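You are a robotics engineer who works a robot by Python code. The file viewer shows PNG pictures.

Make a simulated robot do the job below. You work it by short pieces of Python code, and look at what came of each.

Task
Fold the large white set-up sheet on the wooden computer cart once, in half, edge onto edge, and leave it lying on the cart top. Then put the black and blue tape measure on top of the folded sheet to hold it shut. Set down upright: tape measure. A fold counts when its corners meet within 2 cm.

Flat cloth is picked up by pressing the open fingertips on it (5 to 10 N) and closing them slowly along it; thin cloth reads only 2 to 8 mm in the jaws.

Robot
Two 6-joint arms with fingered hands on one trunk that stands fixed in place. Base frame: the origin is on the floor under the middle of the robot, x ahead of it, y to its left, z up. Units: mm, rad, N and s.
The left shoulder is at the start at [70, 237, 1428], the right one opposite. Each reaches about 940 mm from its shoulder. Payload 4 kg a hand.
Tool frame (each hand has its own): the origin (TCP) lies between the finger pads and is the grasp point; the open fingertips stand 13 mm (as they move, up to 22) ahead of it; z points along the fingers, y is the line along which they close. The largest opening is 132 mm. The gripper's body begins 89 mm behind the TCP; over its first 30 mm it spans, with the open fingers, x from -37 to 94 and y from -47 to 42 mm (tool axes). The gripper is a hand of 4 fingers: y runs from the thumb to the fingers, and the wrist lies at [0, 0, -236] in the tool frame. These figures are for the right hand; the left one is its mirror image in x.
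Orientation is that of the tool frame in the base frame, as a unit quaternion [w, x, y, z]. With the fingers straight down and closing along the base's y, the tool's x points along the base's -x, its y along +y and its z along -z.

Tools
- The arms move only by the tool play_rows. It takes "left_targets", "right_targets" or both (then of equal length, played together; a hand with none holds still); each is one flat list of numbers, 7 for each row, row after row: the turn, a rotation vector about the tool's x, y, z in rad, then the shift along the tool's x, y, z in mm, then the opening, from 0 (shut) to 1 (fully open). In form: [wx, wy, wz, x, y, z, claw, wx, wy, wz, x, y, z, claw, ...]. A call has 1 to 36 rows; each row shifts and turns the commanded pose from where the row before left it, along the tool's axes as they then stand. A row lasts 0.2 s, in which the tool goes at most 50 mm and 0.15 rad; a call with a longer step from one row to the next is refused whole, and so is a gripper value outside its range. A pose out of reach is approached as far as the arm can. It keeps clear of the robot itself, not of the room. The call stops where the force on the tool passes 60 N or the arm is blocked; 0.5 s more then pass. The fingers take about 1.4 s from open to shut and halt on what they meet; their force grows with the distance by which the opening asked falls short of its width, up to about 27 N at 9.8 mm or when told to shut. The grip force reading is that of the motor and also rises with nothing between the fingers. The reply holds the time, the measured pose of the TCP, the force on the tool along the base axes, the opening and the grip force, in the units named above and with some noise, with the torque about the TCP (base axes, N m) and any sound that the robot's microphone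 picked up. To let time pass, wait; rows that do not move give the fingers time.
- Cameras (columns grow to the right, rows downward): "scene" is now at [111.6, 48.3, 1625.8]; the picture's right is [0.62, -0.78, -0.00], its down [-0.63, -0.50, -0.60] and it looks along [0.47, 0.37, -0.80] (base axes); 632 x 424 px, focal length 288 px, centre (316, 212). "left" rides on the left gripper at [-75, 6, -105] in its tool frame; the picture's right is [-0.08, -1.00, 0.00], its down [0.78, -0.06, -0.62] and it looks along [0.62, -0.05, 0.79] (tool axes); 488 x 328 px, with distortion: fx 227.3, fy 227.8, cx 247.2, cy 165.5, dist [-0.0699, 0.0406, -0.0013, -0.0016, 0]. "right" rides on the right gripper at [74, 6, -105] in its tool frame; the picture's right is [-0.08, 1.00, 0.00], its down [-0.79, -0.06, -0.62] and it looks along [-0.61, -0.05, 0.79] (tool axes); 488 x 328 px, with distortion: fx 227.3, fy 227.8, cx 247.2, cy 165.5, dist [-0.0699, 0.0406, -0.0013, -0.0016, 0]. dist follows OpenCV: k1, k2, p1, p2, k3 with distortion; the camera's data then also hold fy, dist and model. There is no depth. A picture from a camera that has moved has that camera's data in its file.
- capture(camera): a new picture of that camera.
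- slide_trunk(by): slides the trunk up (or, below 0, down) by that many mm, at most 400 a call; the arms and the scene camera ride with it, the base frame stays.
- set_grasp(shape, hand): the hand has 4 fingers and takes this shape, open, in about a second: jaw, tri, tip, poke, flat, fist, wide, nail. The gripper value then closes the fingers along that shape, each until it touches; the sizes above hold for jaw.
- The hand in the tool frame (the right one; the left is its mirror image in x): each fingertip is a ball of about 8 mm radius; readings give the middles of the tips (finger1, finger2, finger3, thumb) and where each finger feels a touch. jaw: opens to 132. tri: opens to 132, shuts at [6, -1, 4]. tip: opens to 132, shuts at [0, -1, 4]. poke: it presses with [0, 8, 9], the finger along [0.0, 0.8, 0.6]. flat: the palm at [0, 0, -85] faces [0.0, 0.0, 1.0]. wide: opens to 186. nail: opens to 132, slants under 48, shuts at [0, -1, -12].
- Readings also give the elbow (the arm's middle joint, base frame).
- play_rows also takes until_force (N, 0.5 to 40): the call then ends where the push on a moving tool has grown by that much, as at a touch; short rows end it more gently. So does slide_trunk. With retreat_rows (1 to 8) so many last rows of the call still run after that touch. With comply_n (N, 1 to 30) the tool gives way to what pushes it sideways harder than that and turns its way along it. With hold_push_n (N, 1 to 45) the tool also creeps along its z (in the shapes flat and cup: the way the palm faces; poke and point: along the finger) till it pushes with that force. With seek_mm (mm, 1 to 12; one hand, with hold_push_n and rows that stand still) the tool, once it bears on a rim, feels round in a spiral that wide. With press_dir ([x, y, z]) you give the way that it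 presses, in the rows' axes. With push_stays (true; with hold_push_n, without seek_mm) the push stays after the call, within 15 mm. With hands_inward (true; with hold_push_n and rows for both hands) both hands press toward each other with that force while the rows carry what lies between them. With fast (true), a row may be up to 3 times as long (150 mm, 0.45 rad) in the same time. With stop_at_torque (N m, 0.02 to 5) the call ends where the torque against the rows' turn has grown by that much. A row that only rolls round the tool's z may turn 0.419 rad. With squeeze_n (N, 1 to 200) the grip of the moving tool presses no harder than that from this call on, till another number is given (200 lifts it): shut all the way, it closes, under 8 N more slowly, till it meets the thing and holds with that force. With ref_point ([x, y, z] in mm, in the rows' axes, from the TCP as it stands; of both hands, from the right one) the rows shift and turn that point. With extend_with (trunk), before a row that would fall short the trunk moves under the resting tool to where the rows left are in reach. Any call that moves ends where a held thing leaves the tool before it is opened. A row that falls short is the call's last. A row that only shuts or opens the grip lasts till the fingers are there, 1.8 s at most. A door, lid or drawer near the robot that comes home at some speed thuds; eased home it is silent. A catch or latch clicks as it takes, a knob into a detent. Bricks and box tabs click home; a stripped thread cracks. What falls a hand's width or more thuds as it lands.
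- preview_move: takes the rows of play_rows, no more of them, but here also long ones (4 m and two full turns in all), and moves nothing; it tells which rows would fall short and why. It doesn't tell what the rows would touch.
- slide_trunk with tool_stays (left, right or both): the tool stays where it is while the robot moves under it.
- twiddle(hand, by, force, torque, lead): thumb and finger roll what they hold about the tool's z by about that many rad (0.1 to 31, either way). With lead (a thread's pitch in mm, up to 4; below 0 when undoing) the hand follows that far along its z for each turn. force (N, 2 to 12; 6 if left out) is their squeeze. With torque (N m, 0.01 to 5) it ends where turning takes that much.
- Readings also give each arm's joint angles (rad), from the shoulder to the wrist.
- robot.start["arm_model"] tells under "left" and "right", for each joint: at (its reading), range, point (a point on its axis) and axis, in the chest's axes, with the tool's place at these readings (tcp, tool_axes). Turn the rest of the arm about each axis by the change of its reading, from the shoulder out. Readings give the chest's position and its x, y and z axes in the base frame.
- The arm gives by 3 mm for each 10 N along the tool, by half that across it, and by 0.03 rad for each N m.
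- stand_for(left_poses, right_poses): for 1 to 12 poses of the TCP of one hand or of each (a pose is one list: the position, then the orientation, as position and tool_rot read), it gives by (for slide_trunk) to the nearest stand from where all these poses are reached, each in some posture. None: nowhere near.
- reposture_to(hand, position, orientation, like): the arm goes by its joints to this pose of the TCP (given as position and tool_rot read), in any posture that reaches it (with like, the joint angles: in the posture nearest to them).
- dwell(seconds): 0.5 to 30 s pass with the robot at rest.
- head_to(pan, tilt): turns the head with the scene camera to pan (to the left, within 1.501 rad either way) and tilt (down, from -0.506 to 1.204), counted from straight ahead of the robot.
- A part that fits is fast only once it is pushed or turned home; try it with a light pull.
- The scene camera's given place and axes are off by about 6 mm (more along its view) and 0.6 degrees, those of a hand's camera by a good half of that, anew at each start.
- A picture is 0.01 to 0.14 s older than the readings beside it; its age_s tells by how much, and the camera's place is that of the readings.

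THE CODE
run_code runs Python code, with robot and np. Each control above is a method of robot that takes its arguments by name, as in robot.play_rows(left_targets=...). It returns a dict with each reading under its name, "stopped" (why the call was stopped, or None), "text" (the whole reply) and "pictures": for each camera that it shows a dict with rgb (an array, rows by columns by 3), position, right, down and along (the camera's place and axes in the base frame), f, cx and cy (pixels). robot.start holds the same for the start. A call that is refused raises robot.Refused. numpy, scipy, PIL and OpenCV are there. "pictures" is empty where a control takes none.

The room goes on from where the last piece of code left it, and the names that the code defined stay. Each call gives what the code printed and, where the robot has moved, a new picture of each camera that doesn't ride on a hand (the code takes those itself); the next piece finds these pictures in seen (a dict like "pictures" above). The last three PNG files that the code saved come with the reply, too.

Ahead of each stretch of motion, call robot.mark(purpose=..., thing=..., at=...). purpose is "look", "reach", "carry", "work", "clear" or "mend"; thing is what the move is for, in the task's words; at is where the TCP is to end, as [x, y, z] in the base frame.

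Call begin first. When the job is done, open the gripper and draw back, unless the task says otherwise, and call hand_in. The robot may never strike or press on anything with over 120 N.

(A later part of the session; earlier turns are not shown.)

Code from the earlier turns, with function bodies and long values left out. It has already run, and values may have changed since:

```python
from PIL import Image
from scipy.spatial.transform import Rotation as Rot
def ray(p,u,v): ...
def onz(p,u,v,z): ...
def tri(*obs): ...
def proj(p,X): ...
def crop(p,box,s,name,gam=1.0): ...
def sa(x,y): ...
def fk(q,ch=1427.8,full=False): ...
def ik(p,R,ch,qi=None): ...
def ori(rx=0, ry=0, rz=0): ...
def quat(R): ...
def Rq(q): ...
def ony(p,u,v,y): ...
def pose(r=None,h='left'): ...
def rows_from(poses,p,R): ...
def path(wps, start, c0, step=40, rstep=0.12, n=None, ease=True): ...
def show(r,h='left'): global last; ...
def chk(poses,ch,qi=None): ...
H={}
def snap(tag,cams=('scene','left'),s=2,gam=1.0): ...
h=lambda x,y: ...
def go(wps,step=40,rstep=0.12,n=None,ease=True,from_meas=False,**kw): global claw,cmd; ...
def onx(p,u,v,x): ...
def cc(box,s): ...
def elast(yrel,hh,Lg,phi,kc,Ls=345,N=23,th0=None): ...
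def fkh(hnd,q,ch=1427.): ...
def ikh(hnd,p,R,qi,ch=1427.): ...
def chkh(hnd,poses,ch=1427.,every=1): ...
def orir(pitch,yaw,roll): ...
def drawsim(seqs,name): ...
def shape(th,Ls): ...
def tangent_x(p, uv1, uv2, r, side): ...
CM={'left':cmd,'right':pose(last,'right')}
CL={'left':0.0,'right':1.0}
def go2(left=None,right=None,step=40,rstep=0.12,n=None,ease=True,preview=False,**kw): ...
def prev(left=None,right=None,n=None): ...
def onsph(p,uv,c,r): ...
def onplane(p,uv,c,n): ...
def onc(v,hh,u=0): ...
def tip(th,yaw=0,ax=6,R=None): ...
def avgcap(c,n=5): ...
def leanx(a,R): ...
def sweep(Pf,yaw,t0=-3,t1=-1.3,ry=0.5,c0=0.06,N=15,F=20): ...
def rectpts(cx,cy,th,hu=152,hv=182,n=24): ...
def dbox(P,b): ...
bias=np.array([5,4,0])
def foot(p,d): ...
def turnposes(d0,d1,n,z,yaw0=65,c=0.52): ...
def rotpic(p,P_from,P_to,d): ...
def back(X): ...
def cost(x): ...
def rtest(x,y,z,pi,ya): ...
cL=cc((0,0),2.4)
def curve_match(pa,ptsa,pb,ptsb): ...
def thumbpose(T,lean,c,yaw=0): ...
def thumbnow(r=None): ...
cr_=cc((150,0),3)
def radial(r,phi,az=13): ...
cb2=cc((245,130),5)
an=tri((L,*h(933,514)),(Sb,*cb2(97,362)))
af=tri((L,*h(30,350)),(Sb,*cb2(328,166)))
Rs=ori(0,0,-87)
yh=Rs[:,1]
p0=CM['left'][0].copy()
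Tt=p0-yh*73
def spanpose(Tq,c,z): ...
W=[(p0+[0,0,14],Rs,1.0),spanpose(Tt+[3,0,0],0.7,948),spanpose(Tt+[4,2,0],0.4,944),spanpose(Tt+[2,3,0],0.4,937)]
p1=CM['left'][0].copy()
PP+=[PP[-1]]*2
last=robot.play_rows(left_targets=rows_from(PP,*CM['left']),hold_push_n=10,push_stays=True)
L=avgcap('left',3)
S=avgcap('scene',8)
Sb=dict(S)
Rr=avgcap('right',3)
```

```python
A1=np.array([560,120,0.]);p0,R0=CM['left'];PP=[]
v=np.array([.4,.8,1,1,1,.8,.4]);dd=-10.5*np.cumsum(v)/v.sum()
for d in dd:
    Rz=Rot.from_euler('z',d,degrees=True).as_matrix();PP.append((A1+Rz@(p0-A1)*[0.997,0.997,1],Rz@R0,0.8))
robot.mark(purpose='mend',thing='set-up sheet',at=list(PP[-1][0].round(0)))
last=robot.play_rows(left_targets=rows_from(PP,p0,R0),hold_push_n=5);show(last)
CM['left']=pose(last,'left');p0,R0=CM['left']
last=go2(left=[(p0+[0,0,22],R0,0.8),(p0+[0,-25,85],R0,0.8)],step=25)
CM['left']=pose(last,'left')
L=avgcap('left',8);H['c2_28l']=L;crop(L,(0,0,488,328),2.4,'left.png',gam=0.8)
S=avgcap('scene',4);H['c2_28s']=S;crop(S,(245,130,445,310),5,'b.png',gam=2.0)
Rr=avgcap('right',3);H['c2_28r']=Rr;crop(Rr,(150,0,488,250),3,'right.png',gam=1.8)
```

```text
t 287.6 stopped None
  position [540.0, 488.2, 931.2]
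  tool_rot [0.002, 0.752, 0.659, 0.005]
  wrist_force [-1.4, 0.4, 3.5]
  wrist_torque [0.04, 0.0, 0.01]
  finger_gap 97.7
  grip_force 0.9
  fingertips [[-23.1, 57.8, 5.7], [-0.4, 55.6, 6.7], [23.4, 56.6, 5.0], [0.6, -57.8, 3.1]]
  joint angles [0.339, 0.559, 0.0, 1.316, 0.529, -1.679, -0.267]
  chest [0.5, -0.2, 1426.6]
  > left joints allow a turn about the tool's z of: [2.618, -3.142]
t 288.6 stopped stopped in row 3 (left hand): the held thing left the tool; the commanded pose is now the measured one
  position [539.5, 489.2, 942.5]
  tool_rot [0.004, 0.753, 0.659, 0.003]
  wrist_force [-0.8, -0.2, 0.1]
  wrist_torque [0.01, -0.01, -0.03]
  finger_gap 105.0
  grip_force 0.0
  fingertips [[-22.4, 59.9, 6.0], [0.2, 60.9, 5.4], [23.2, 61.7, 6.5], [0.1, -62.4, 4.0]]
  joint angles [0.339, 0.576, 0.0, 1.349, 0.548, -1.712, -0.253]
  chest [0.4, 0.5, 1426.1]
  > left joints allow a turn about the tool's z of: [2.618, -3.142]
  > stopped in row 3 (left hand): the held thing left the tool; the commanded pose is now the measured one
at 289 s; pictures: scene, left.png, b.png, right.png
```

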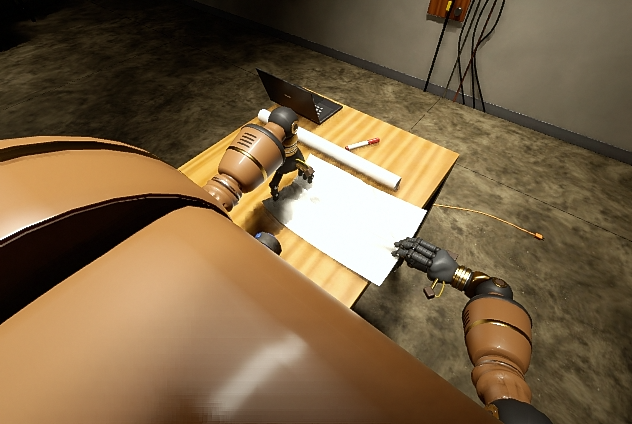

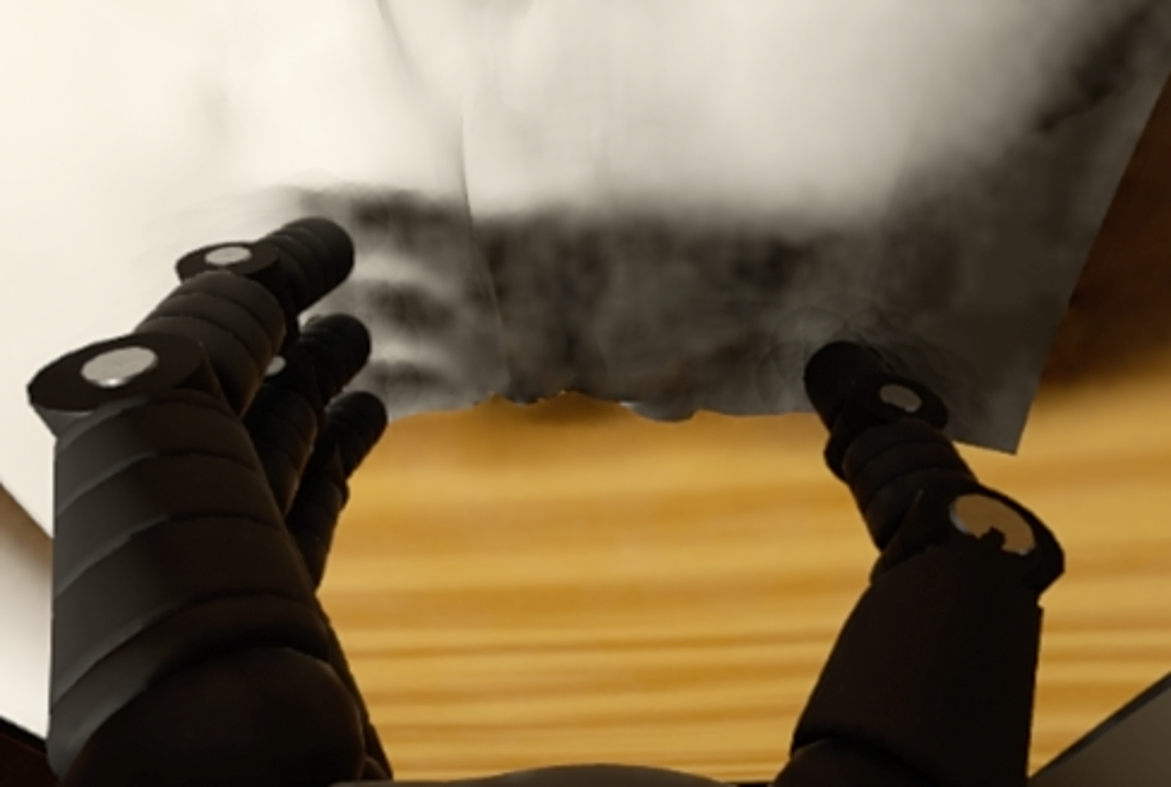

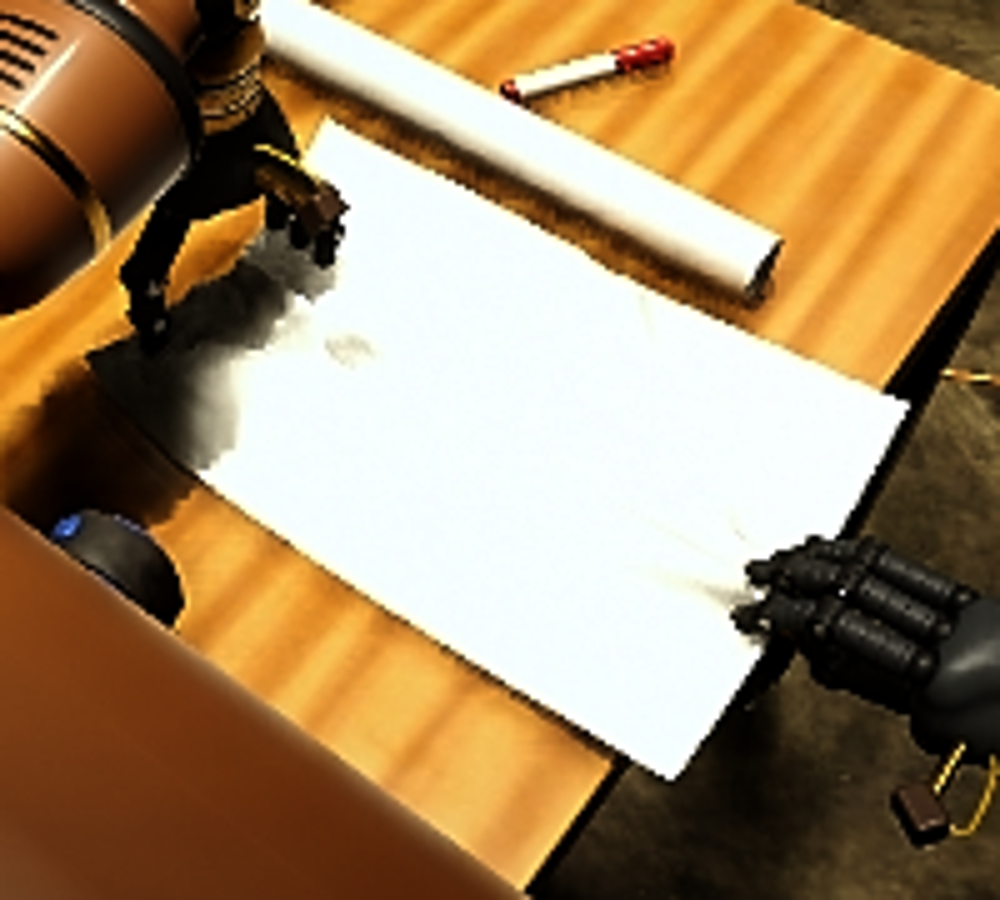

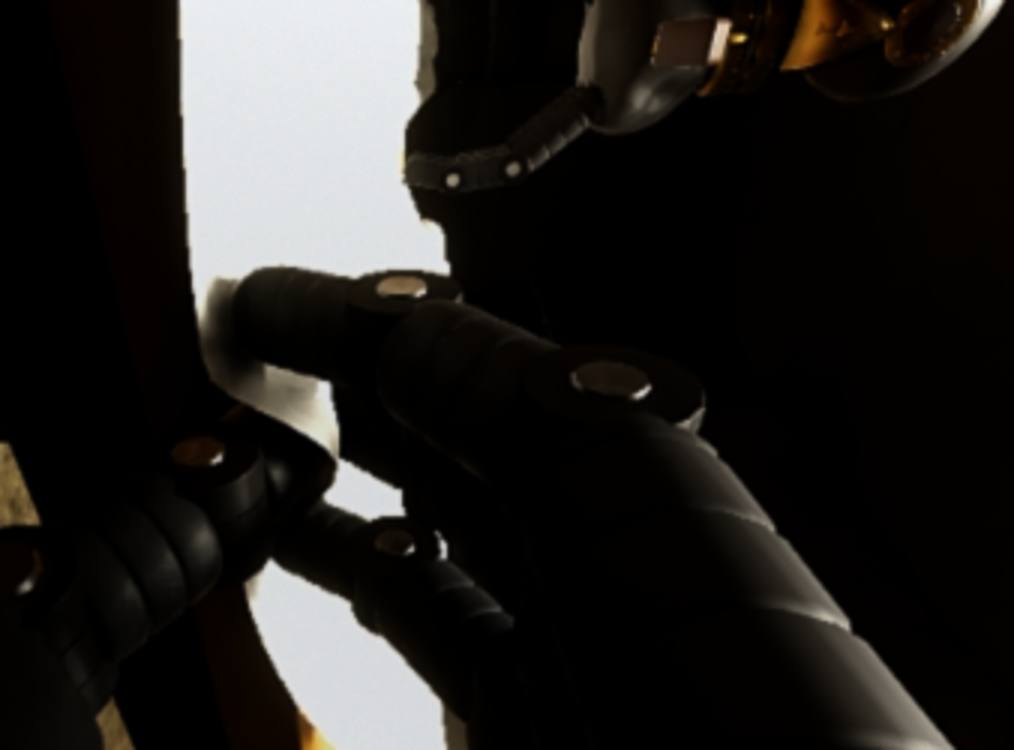

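```python
S=avgcap('scene',8);Sb=dict(S);Sb['position']=np.array(S['position'])-bias
an=tri((L,*cL(1016,455)),(Sb,*cb2(85,355)));print(an)
print([onz(Sb,*cb2(328,118),z).round(0) for z in (917,930,945,960)])
print([onz(L,*cL(*p),z).round(0) for p in [(0,483),(50,535)] for z in (917,935,950)])
print(proj(Rr,np.array([[712,525,935.],[700,515,950.],[690,505,965.]])))
a=L['rgb'].astype(float)[0:200,130:330].mean(2);a=np.clip((a-12)/220,0,1)**0.55
Image.fromarray((a*255).astype(np.uint8)).resize((1000,1000),Image.BICUBIC).save('a.png')
```

```text
(array([435.8 , 513.64, 952.97]), [np.float64(2.096881053311354), np.float64(2.096881053311282)])
[array([724., 561., 917.]), array([713., 552., 930.]), array([700., 541., 945.]), array([687., 530., 960.])]
[array([757., 545., 917.]), array([727., 527., 935.]), array([701., 512., 950.]), array([761., 575., 917.]), array([730., 553., 935.]), array([704., 535., 950.])]
[[285.03 105.75]
 [291.54 102.67]
 [298.45 100.25]]
at 289 s; pictures: a.png
```

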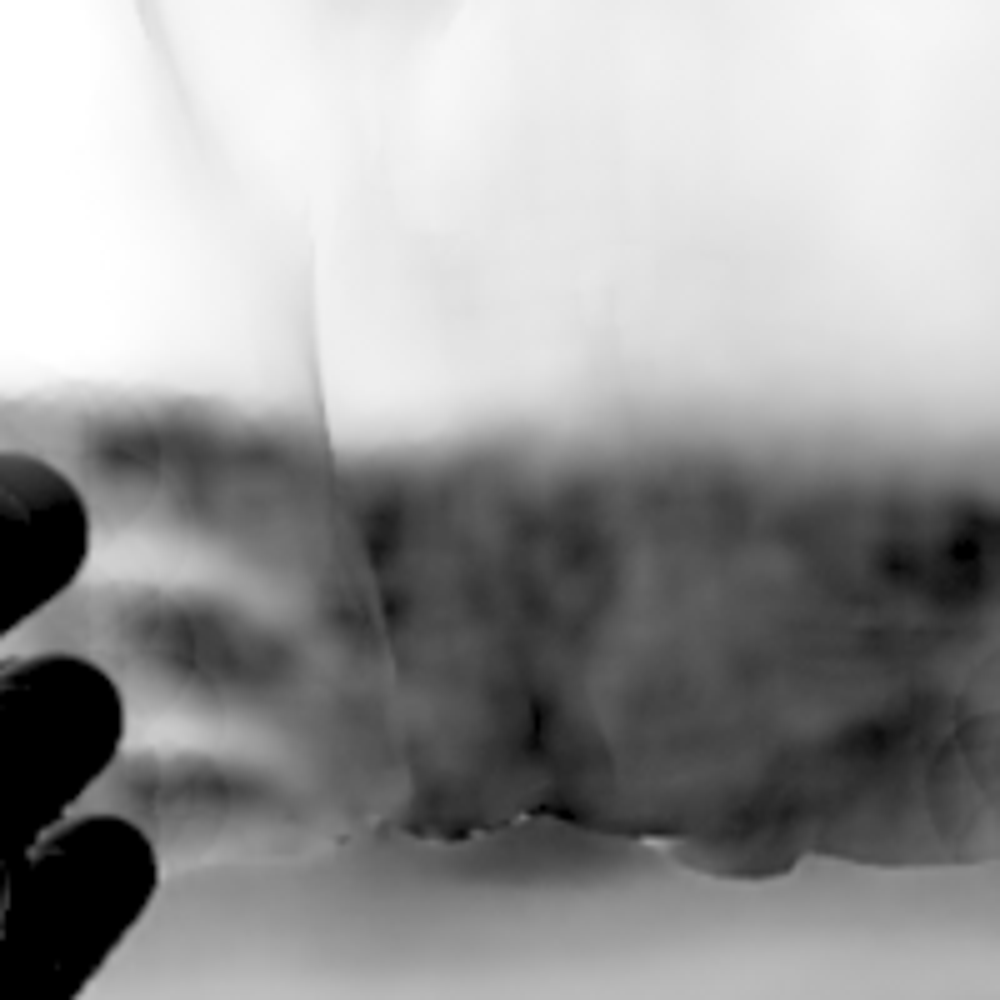

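```python
from scipy.special import ellipe,ellipk
def elp(al,Lp=290,off=50):
    m=np.sin(np.radians(al)/2)**2;c=Lp*(2*ellipe(m)/ellipk(m)-1)
    return 120+off+c*np.cos(np.radians(al)),923+c*np.sin(np.radians(al))
def fingerpose(F,lean,c,tilt=0,yaw=0):
    R=ori(lean,tilt,yaw);return (np.array(F,float)-R@np.array([0,8.0+66*c,5.0]),R,c)
q=np.array(last['left_joint angles'])
for al,lean in [(0,-36),(10,-45),(20,-48),(30,-32),(40,-12),(50,6),(60,18),(70,14),(80,5),(90,0)]:
    y,z=elp(al)
    for tilt in range(0,45,2):
        R=ori(lean,tilt,2);q2,e=ikh('left',np.array([566,y,z]),R,np.array([0.5,0.3,0,1.3,0.3,-1.8,1.5]))
        if e<0.5 and q2[5]>-1.985: break
    print(al,round(y),round(z),lean,'tilt',tilt,q2.round(2),round(e,1))
```

```text
0 460 923 -36 tilt 0 [ 0.65  0.58  0.    0.61  1.03 -1.66  1.1 ] 0.0
10 453 973 -45 tilt 0 [ 0.68  0.63  0.    0.62  1.18 -1.78  1.12] 0.0
20 434 1019 -48 tilt 0 [ 0.6   0.66  0.    0.84  1.32 -1.84  1.29] 0.0
30 404 1058 -32 tilt 0 [ 0.5   0.65  0.    1.29  1.17 -1.87  1.6 ] 0.0
40 366 1087 -12 tilt 6 [ 0.45  0.53  0.    1.68  0.77 -1.98  1.78] 0.0
50 322 1104 6 tilt 22 [ 0.33  0.25  0.    2.02  0.15 -1.96  1.64] 0.0
60 277 1109 18 tilt 18 [ 0.37 -0.12  0.    1.97 -0.47 -1.98  1.31] 0.0
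70 235 1101 14 tilt 18 [ 0.36 -0.23  0.    1.96 -0.51 -1.96  1.33] 0.0
80 198 1083 5 tilt 18 [ 0.34 -0.23  0.    1.95 -0.35 -1.95  1.45] 0.0
90 170 1056 0 tilt 12 [ 0.36 -0.23  0.    1.84 -0.26 -1.98  1.53] 0.0
at 289 s; pictures: none, as the robot has not moved
```

```python
CM['left']=pose(last,'left');p0,R0=CM['left']
W=[(p0+[2,2,35],R0,0.8),(np.array([555,515,1010.]),ori(-8,0,-50),0.6),fingerpose((567,568,965),-22,0.45,0,2)]
print(prev(left=W))
robot.mark(purpose='reach',thing='set-up sheet',at=[567,450,950])
last=go2(left=W,step=28,rstep=0.14)
CM['left']=pose(last,'left')
L=avgcap('left',4);H['c2_29l']=L;crop(L,(0,0,488,328),2.4,'left.png',gam=1.0)
S=avgcap('scene',6);H['c2_29s']=S;crop(S,(245,130,445,310),5,'b.png',gam=2.0)
Rr=avgcap('right',3);H['c2_29r']=Rr;crop(Rr,(150,0,488,250),3,'right.png',gam=1.8)
```

```text
14 rows: every row is in reach
t 292.8 stopped None
  position [567.4, 534.3, 982.1]
  tool_rot [0.003, -0.017, 0.982, -0.19]
  wrist_force [0.5, 0.3, -0.9]
  wrist_torque [0.03, 0.03, -0.01]
  finger_gap 58.4
  grip_force 0.1
  fingertips [[-22.6, 36.8, 5.4], [-0.4, 37.5, 5.3], [22.9, 37.8, 4.7], [0.3, -39.2, 4.1]]
  joint angles [0.639, 0.682, 0.0, 0.833, 0.883, -1.737, 1.201]
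  chest [1.1, 0.1, 1426.2]
  > left joints allow a turn about the tool's z of: [4.189, -1.745]
at 293 s; pictures: scene, left.png, b.png, right.png
```

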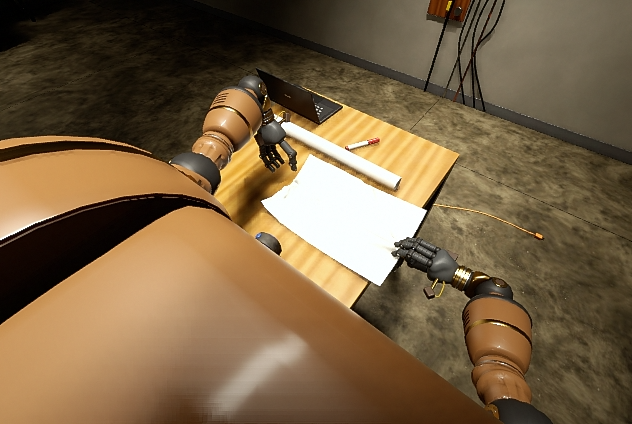

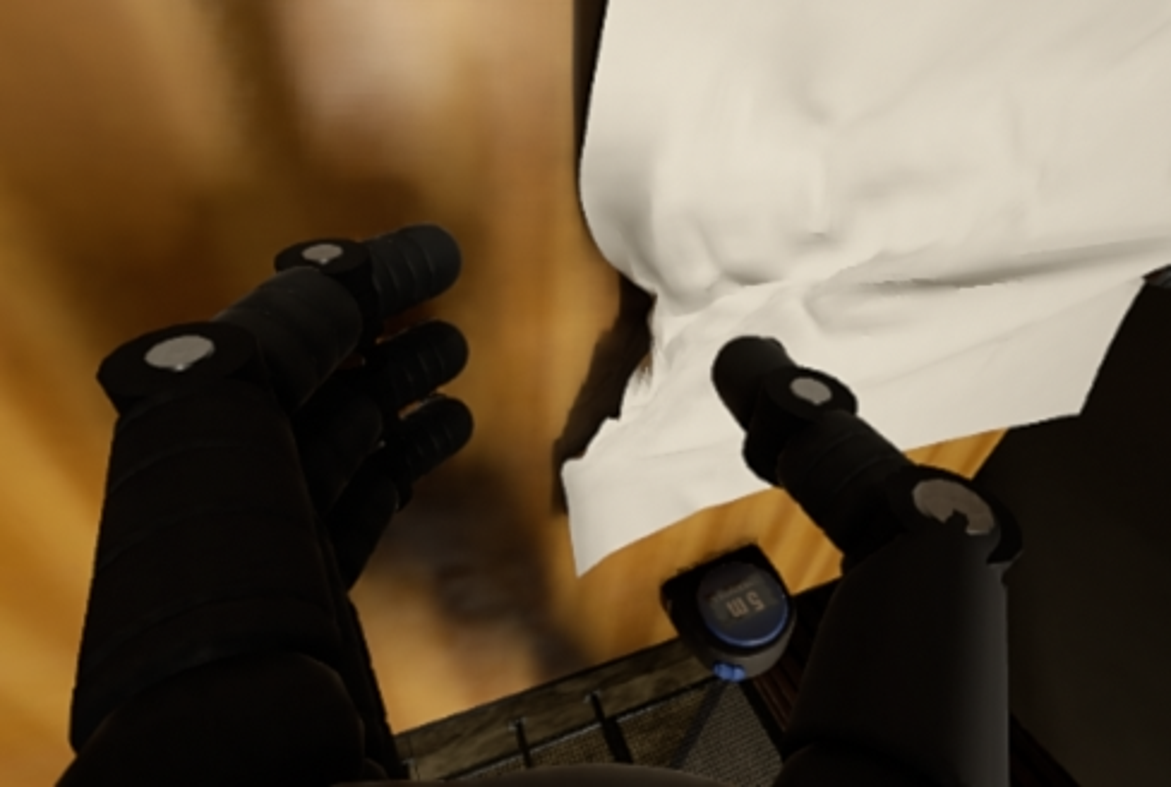

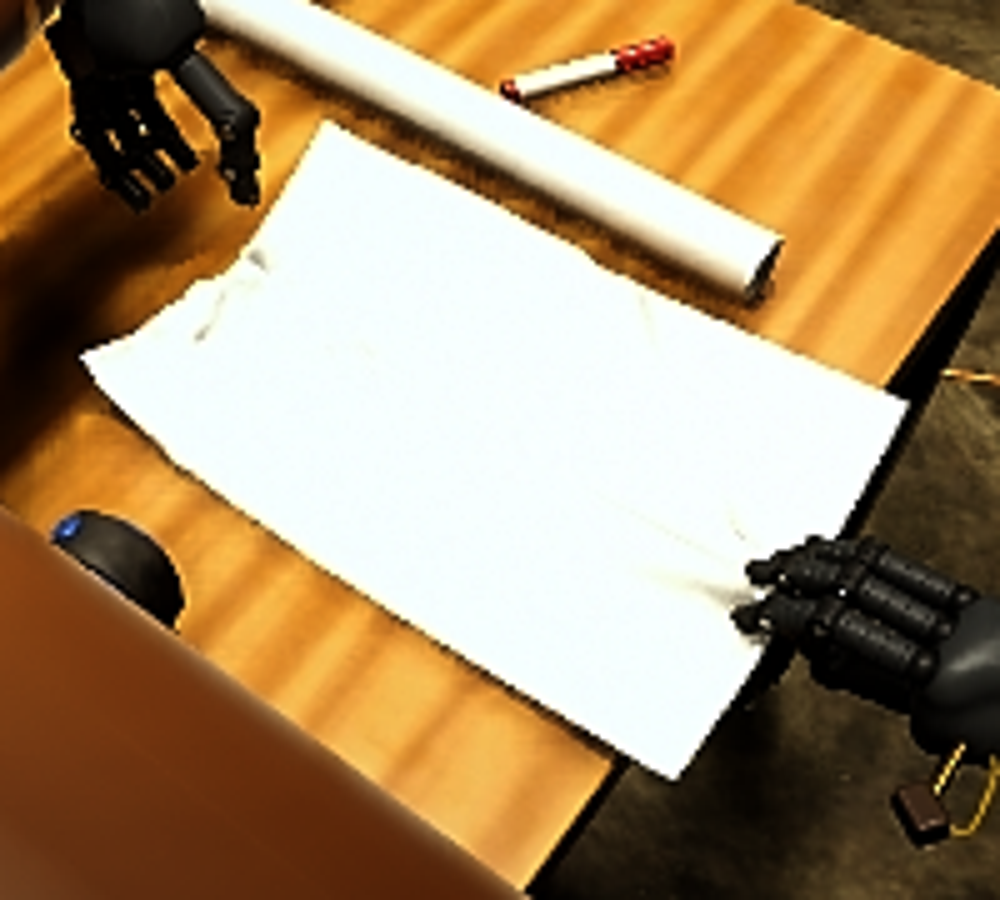

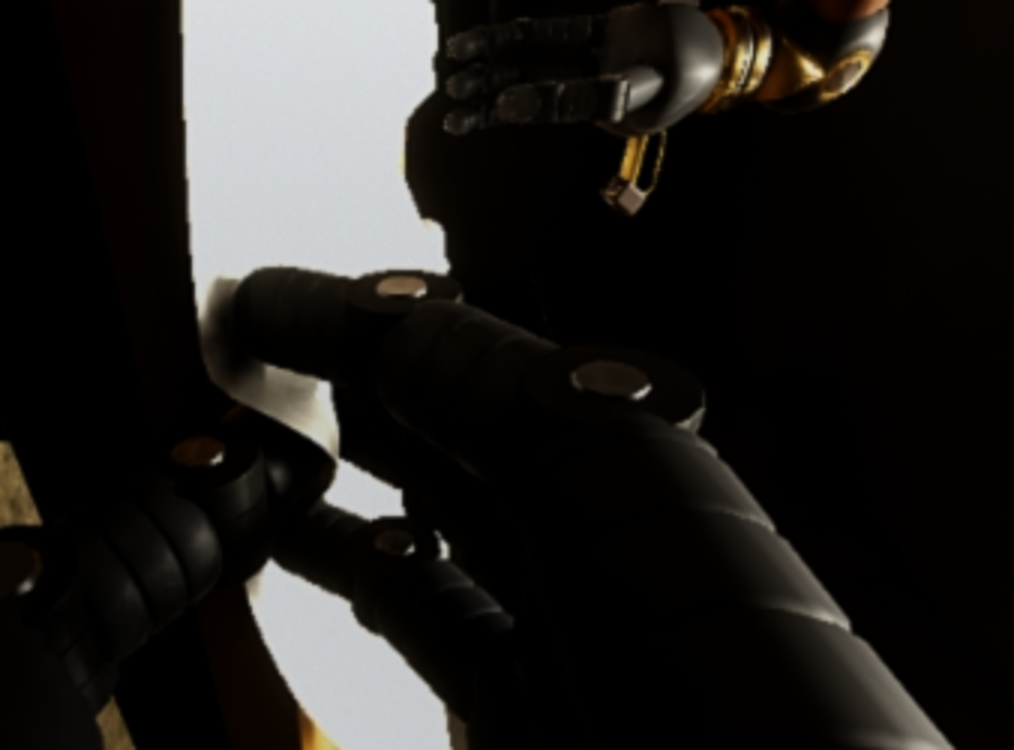

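```python
Sb=dict(S);Sb['position']=np.array(S['position'])-bias
an=tri((L,*cL(578,577)),(Sb,*cb2(80,355)));print('An',an)
print('Bn',tri((L,*cL(1080,413)),(Sb,*cb2(677,780))))
curve_match(L,[cL(562,465),cL(607,420),cL(640,365),cL(653,297),cL(620,270),cL(590,225),cL(580,180),cL(592,90),cL(607,0)],Sb,[cb2(80,355),cb2(130,337),cb2(195,283),cb2(225,272),cb2(248,245),cb2(290,185),cb2(326,120)])
print('R profile',[ony(Rr,*cr_(*p),520).round(0) for p in [(435,0),(437,85),(410,118),(404,160),(420,215)]])
print('Af',[onz(Sb,*cb2(326,120),z).round(0) for z in (917,930,945,960)],'Bf',[onz(Sb,*cb2(910,403),z).round(0) for z in (917,930,945,960)])
```

```text
An (array([435.21, 516.26, 953.84]), [np.float64(1.571048075590518), np.float64(1.5710480755904823)])
Bn (array([431.34,  98.67, 936.38]), [np.float64(1.70983940461509), np.float64(1.7098394046150067)])
[484. 519. 932.] 0.4 17
[518. 509. 946.] 0.2 27
[540. 501. 947.] 0.2 41
[567. 502. 948.] 0.1 57
[571. 508. 938.] 0.3 56
[582. 516. 928.] 0.3 58
[594. 520. 926.] 0.0 62
[619. 522. 933.] 0.1 69
[639. 523. 941.] 0.5 76
R profile [array([505., 520., 948.]), array([550., 520., 951.]), array([569., 520., 934.]), array([595., 520., 931.]), array([632., 520., 943.])]
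Af [array([722., 561., 917.]), array([710., 552., 930.]), array([697., 541., 945.]), array([684., 530., 960.])] Bf [array([745., 113., 917.]), array([733., 112., 930.]), array([720., 110., 945.]), array([706., 109., 960.])]
at 293 s; pictures: none, as the robot has not moved
```

```python
W=[fingerpose((551,548,935),-26,0.45,0,2),fingerpose((548,515,928),-30,0.45,0,2),fingerpose((548,480,928),-35,0.45,0,2),fingerpose((550,455,931),-39,0.42,0,2)]
t=prev(left=W);print(t)
if 'every row' in t:
    robot.mark(purpose='reach',thing='set-up sheet',at=list(W[-1][0].round(0)))
    last=go2(left=W,step=16,rstep=0.08)
    L=avgcap('left',3);H['c2_30l']=L;crop(L,(0,0,488,328),2.4,'left.png',gam=1.0)
    S=avgcap('scene',4);H['c2_30s']=S;crop(S,(245,130,445,310),5,'b.png',gam=2.0)
    Rr=avgcap('right',3);H['c2_30r']=Rr;crop(Rr,(150,0,488,250),3,'right.png',gam=1.8)
```

```text
3 rows: every row is in reach
t 295.3 stopped None
  position [551.7, 430.8, 958.8]
  tool_rot [0.006, -0.017, 0.943, -0.332]
  wrist_force [0.4, 1.3, -0.8]
  wrist_torque [0.03, -0.01, -0.01]
  finger_gap 49.1
  grip_force 3.2
  fingertips [[-22.9, 33.0, 5.0], [0.0, 35.0, 4.9], [23.3, 32.5, 5.7], [0.0, -31.8, 3.4]]
  joint angles [0.482, 0.63, 0.0, 0.948, 1.199, -1.735, 1.297]
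  chest [1.0, 0.1, 1426.2]
  > left joints allow a turn about the tool's z of: [4.189, -1.571]
at 296 s; pictures: scene, left.png, b.png, right.png
```

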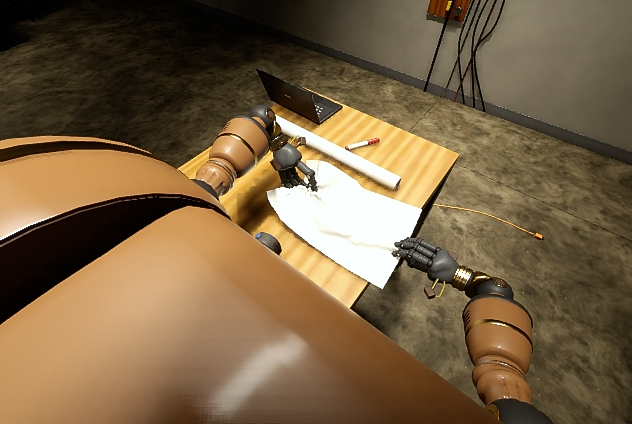

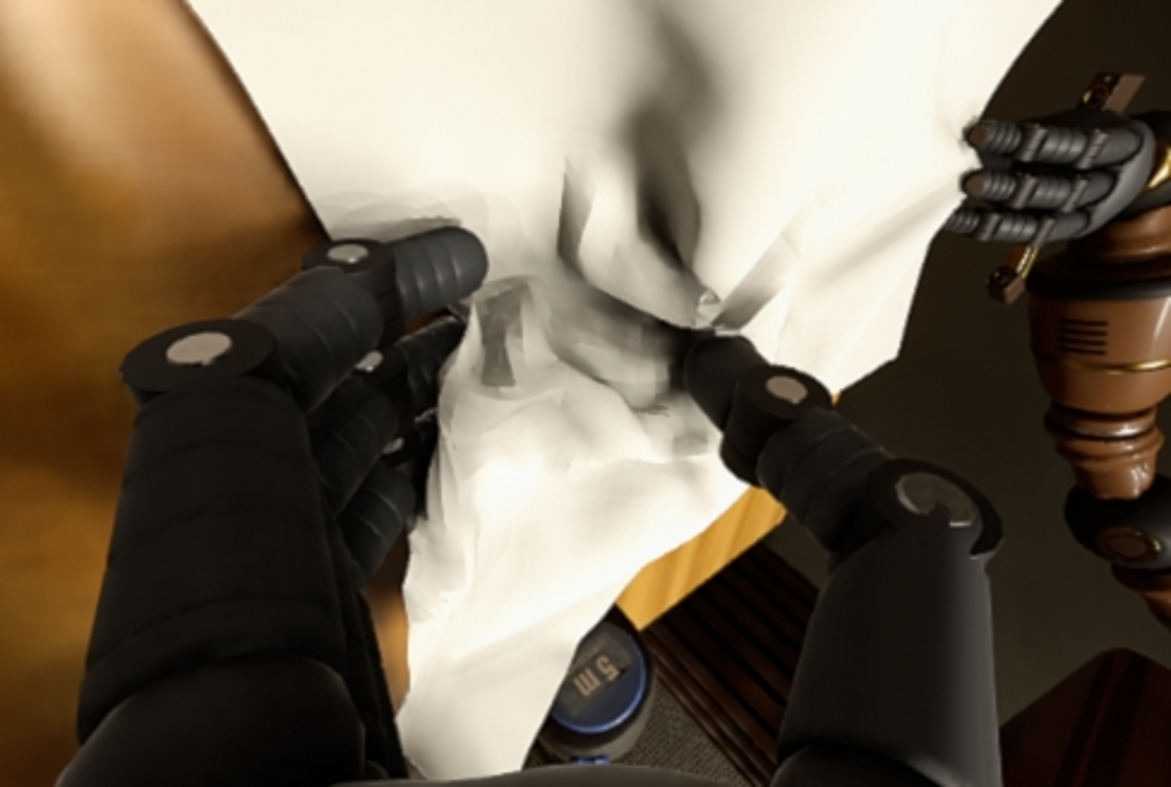

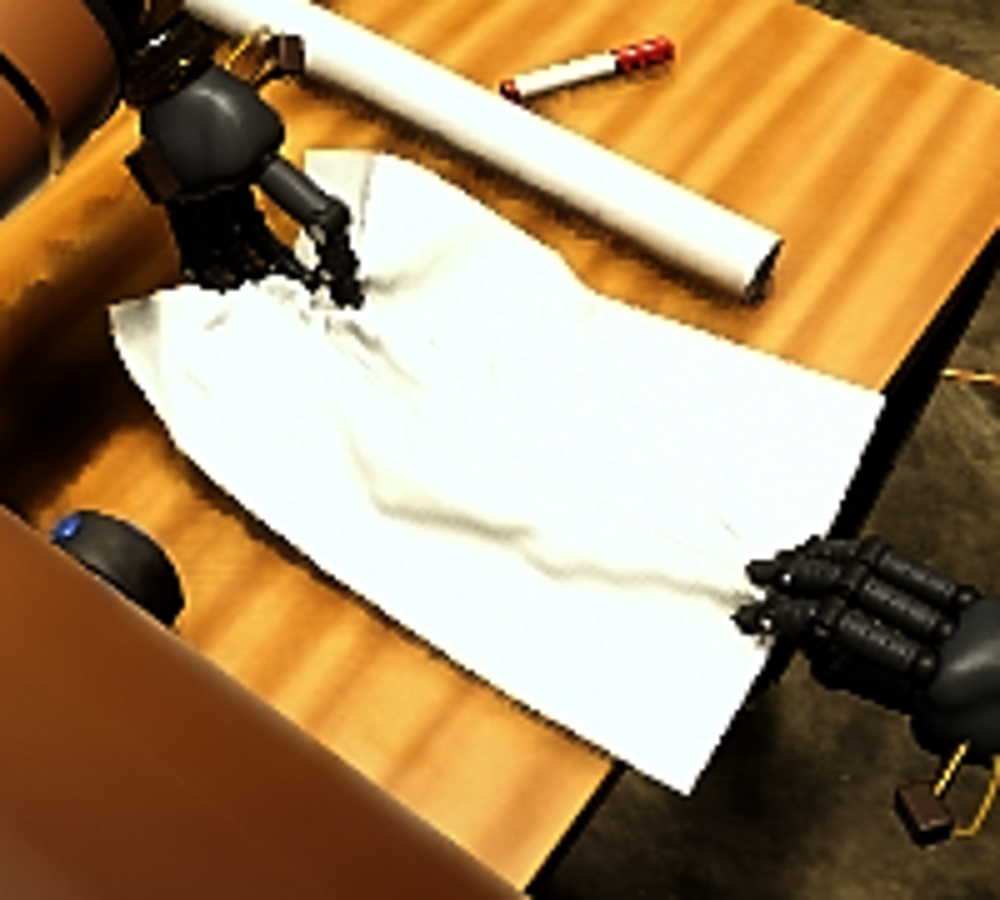

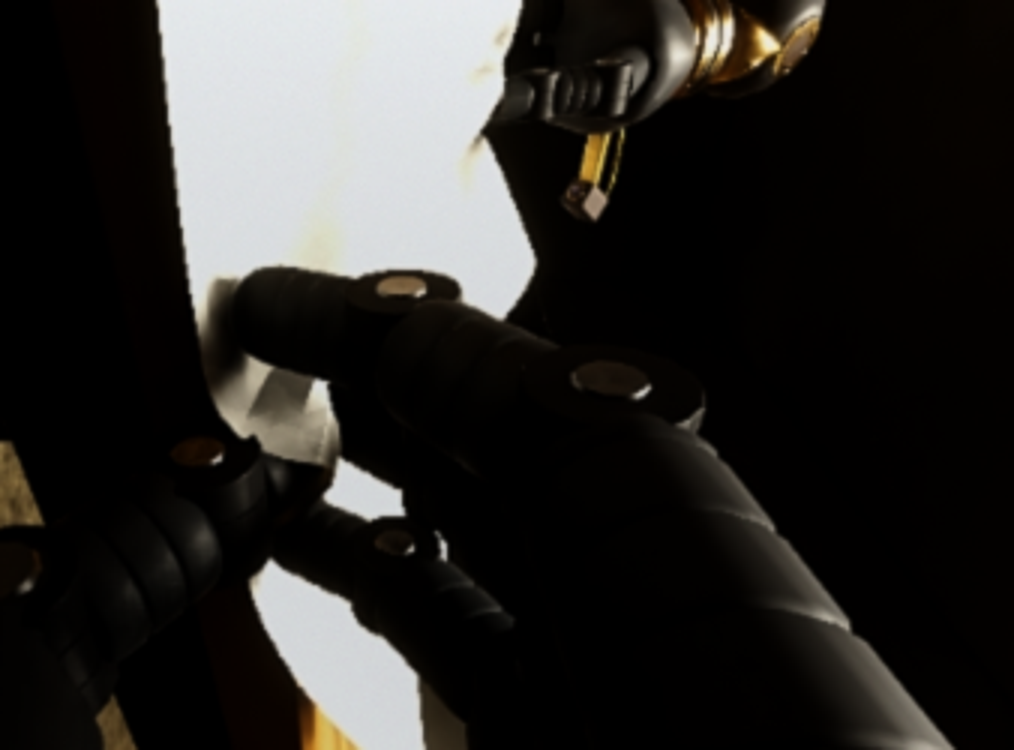

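```python
W=[fingerpose((548,480,929),-35,0.45,0,2),fingerpose((548,515,929),-30,0.45,0,2),fingerpose((540,548,932),-28,0.45,0,2)]
robot.mark(purpose='mend',thing='set-up sheet',at=list(W[-1][0].round(0)))
last=go2(left=W,n=10,until_force=5)
show(last,'right')
L=avgcap('left',3);H['c2_31l']=L;crop(L,(0,0,488,328),2.4,'left.png',gam=1.0)
S=avgcap('scene',4);H['c2_31s']=S;crop(S,(245,130,445,310),5,'b.png',gam=2.0)
Rr=avgcap('right',3);H['c2_31r']=Rr;crop(Rr,(150,0,488,250),3,'right.png',gam=1.8)
```

```text
t 299.7 stopped None
  position [541.8, 518.6, 955.2]
  tool_rot [0.006, -0.016, 0.97, -0.243]
  wrist_force [-0.2, 0.5, -0.2]
  wrist_torque [0.03, 0.01, 0.04]
  finger_gap 59.1
  grip_force 0.1
  fingertips [[-23.4, 37.9, 4.9], [0.5, 38.7, 5.6], [22.5, 37.1, 5.9], [-0.5, -39.4, 4.4]]
  joint angles [0.541, 0.702, 0.0, 0.845, 1.038, -1.71, 1.18]
  chest [1.0, 0.3, 1426.2]
  > left joints allow a turn about the tool's z of: [4.189, -1.745]
t 299.7 stopped None
  position [561.7, 113.4, 928.8]
  tool_rot [0.0, 0.0, 0.765, 0.644]
  wrist_force [-0.3, 0.2, 0.2]
  wrist_torque [-0.01, -0.02, -0.01]
  finger_gap 0.1
  grip_force 7.1
  fingertips [[22.8, -2.5, 3.3], [-0.4, 8.7, 8.8], [-22.7, -3.3, 4.3], [-0.6, -4.9, 2.7]]
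  joint angles [0.489, -0.182, 0.0, 0.667, 1.297, -1.36, -1.95]
  chest [1.0, 0.3, 1426.2]
  > left joints allow a turn about the tool's z of: [4.189, -1.745]
at 300 s; pictures: scene, left.png, b.png, right.png
```

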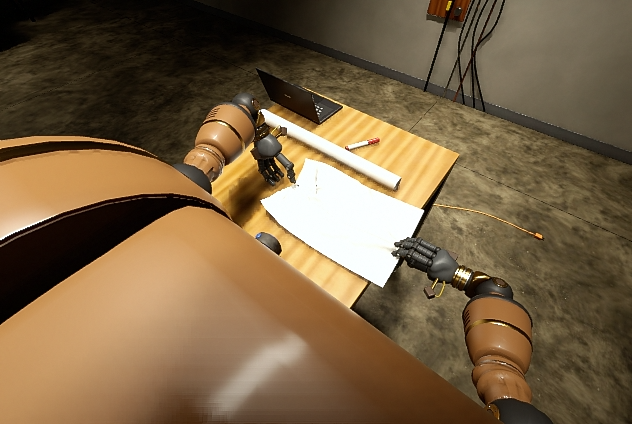

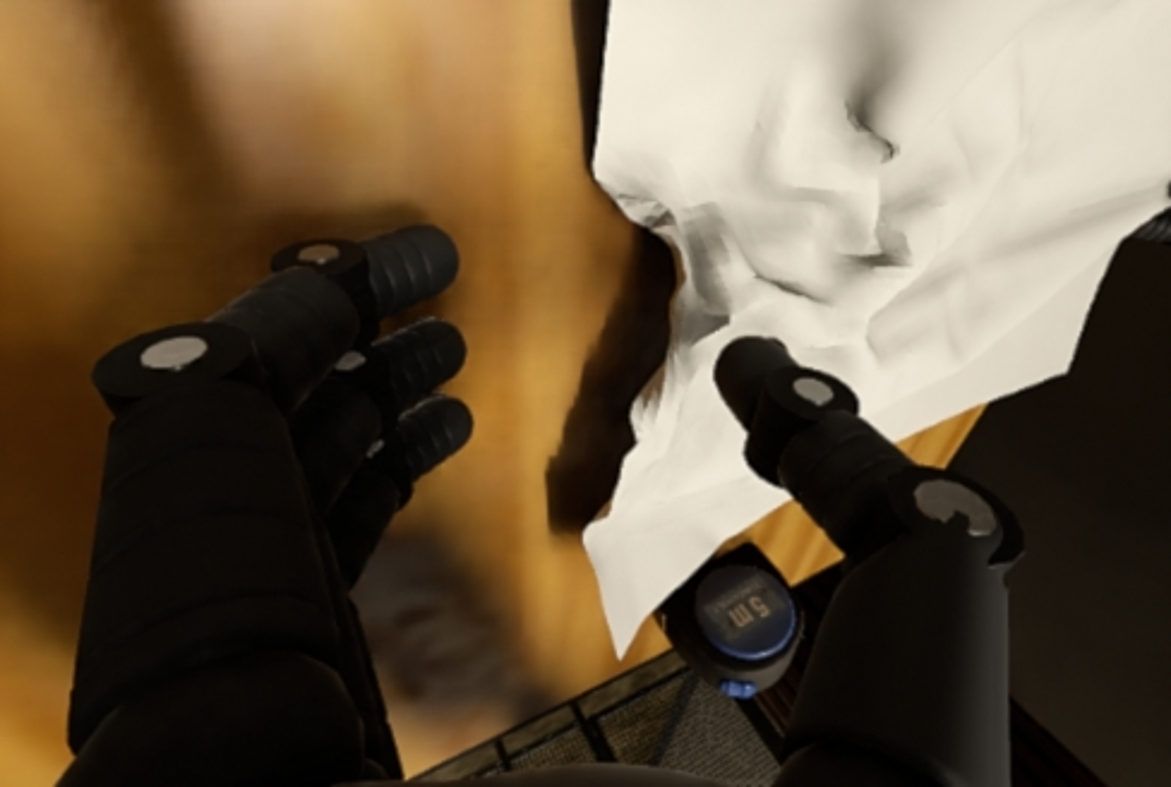

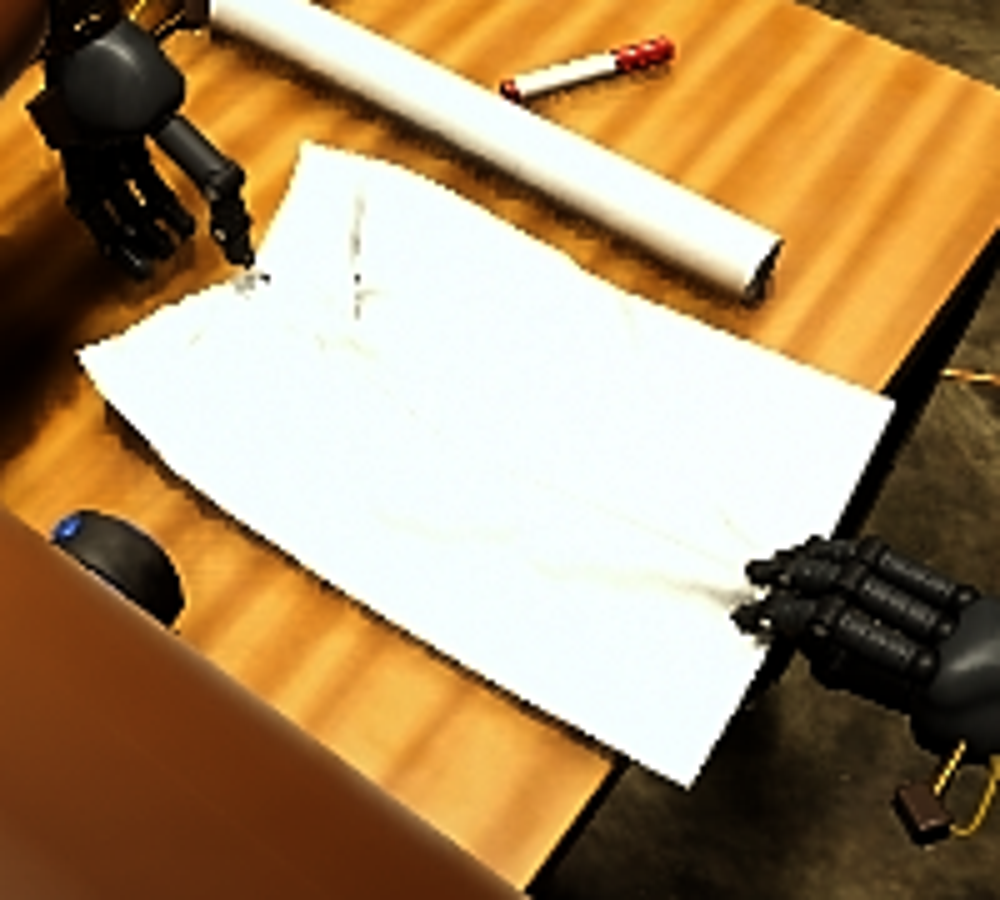

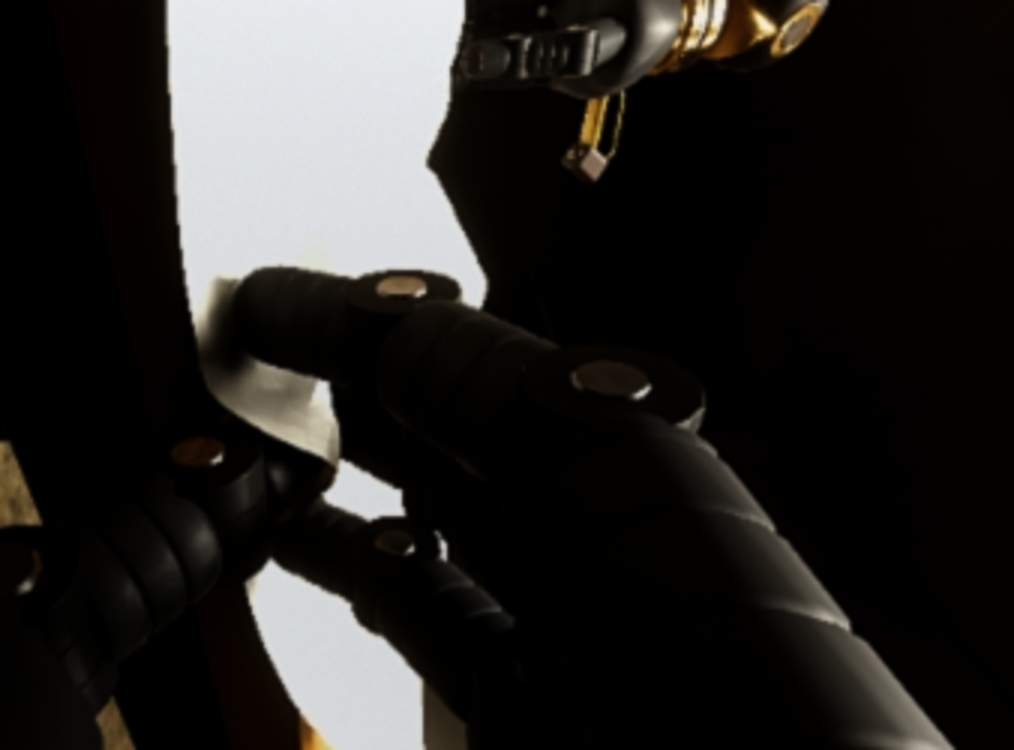

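```python
Sb=dict(S);Sb['position']=np.array(S['position'])-bias
print('An',tri((L,*cL(620,660)),(Sb,*cb2(78,353))),'Af',[onz(Sb,*cb2(305,143),z).round(0) for z in (917,930,945)])
CM['left']=pose(last,'left');Rs=ori(0,0,-86)
W=[(np.array([548,520,1005.]),ori(-12,0,-30),0.55),(np.array([562,480,995.]),ori(0,0,-80),0.62),(np.array([563,474,965.]),Rs,0.62),(np.array([563,478,934.]),Rs,0.62)]
t=prev(left=W);print(t)
robot.mark(purpose='mend',thing='set-up sheet',at=[563,478,930])
last=go2(left=W,step=20,rstep=0.14)
last=robot.play_rows(left_targets=[0,0,0,0,0,0,0.62]*3,hold_push_n=14,push_stays=True);show(last)
L=avgcap('left',2);crop(L,(0,0,488,328),2.0,'a.png',gam=0.6)
rows=[]
for c_ in np.linspace(0.62,1.0,9)[1:]: rows+=[0,0,0,0,0,0,float(c_)]
rows+=[0,0,0,0,0,0,1.0]*2
last=robot.play_rows(left_targets=rows,hold_push_n=14,push_stays=True);show(last);CL['left']=1.0;CM['left']=pose(last,'left')
L=avgcap('left',3);H['c2_32l']=L;crop(L,(0,0,488,328),2.0,'left.png',gam=0.6)
S=avgcap('scene',4);H['c2_32s']=S;crop(S,(245,130,445,310),5,'b.png',gam=2.0)
```

```text
An (array([426.07, 504.49, 973.17]), [np.float64(1.618903716540996), np.float64(1.618903716540832)]) Af [array([693., 557., 917.]), array([683., 548., 930.]), array([670., 537., 945.])]
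13 rows: every row is in reach
t 303.3 stopped None
  position [562.9, 477.8, 934.2]
  tool_rot [-0.003, 0.681, 0.733, 0.001]
  wrist_force [0.0, -0.2, 0.1]
  wrist_torque [0.0, 0.02, -0.02]
  finger_gap 80.8
  grip_force 0.1
  fingertips [[-22.6, 47.7, 4.5], [0.6, 48.0, 6.4], [22.9, 49.4, 5.6], [-0.2, -50.4, 4.2]]
  joint angles [0.422, 0.503, 0.0, 1.244, 0.456, -1.707, -0.084]
  chest [1.1, 0.1, 1426.2]
  > left joints allow a turn about the tool's z of: [2.793, -2.967]
t 304.4 stopped None
  position [563.9, 476.7, 929.4]
  tool_rot [0.001, 0.68, 0.733, 0.006]
  wrist_force [-2.7, 1.8, 13.1]
  wrist_torque [0.06, -0.26, 0.06]
  finger_gap 80.7
  grip_force 0.0
  fingertips [[-22.6, 47.7, 4.5], [0.5, 48.5, 4.7], [22.7, 49.0, 5.3], [-0.2, -50.4, 4.2]]
  joint angles [0.417, 0.499, 0.0, 1.234, 0.45, -1.679, -0.086]
  chest [-1.1, -0.4, 1428.0]
  > left joints allow a turn about the tool's z of: [2.793, -2.967]
t 309.3 stopped None
  position [566.4, 476.7, 928.5]
  tool_rot [0.0, 0.682, 0.732, 0.003]
  wrist_force [4.7, 1.0, 13.2]
  wrist_torque [-0.17, 0.07, 0.01]
  finger_gap 131.1
  grip_force 0.0
  fingertips [[-23.8, 70.2, 5.9], [0.5, 75.7, 4.4], [22.7, 74.1, 4.8], [-0.5, -75.5, 4.5]]
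  joint angles [0.428, 0.496, 0.0, 1.218, 0.449, -1.679, -0.094]
  chest [-0.7, -0.7, 1427.9]
  > left_touch: [[-22.3, 69.7, 13.0], -, -, [0.0, -75.0, 12.8]]
  > left joints allow a turn about the tool's z of: [2.793, -2.967]
at 309 s; pictures: scene, a.png, left.png, b.png
```

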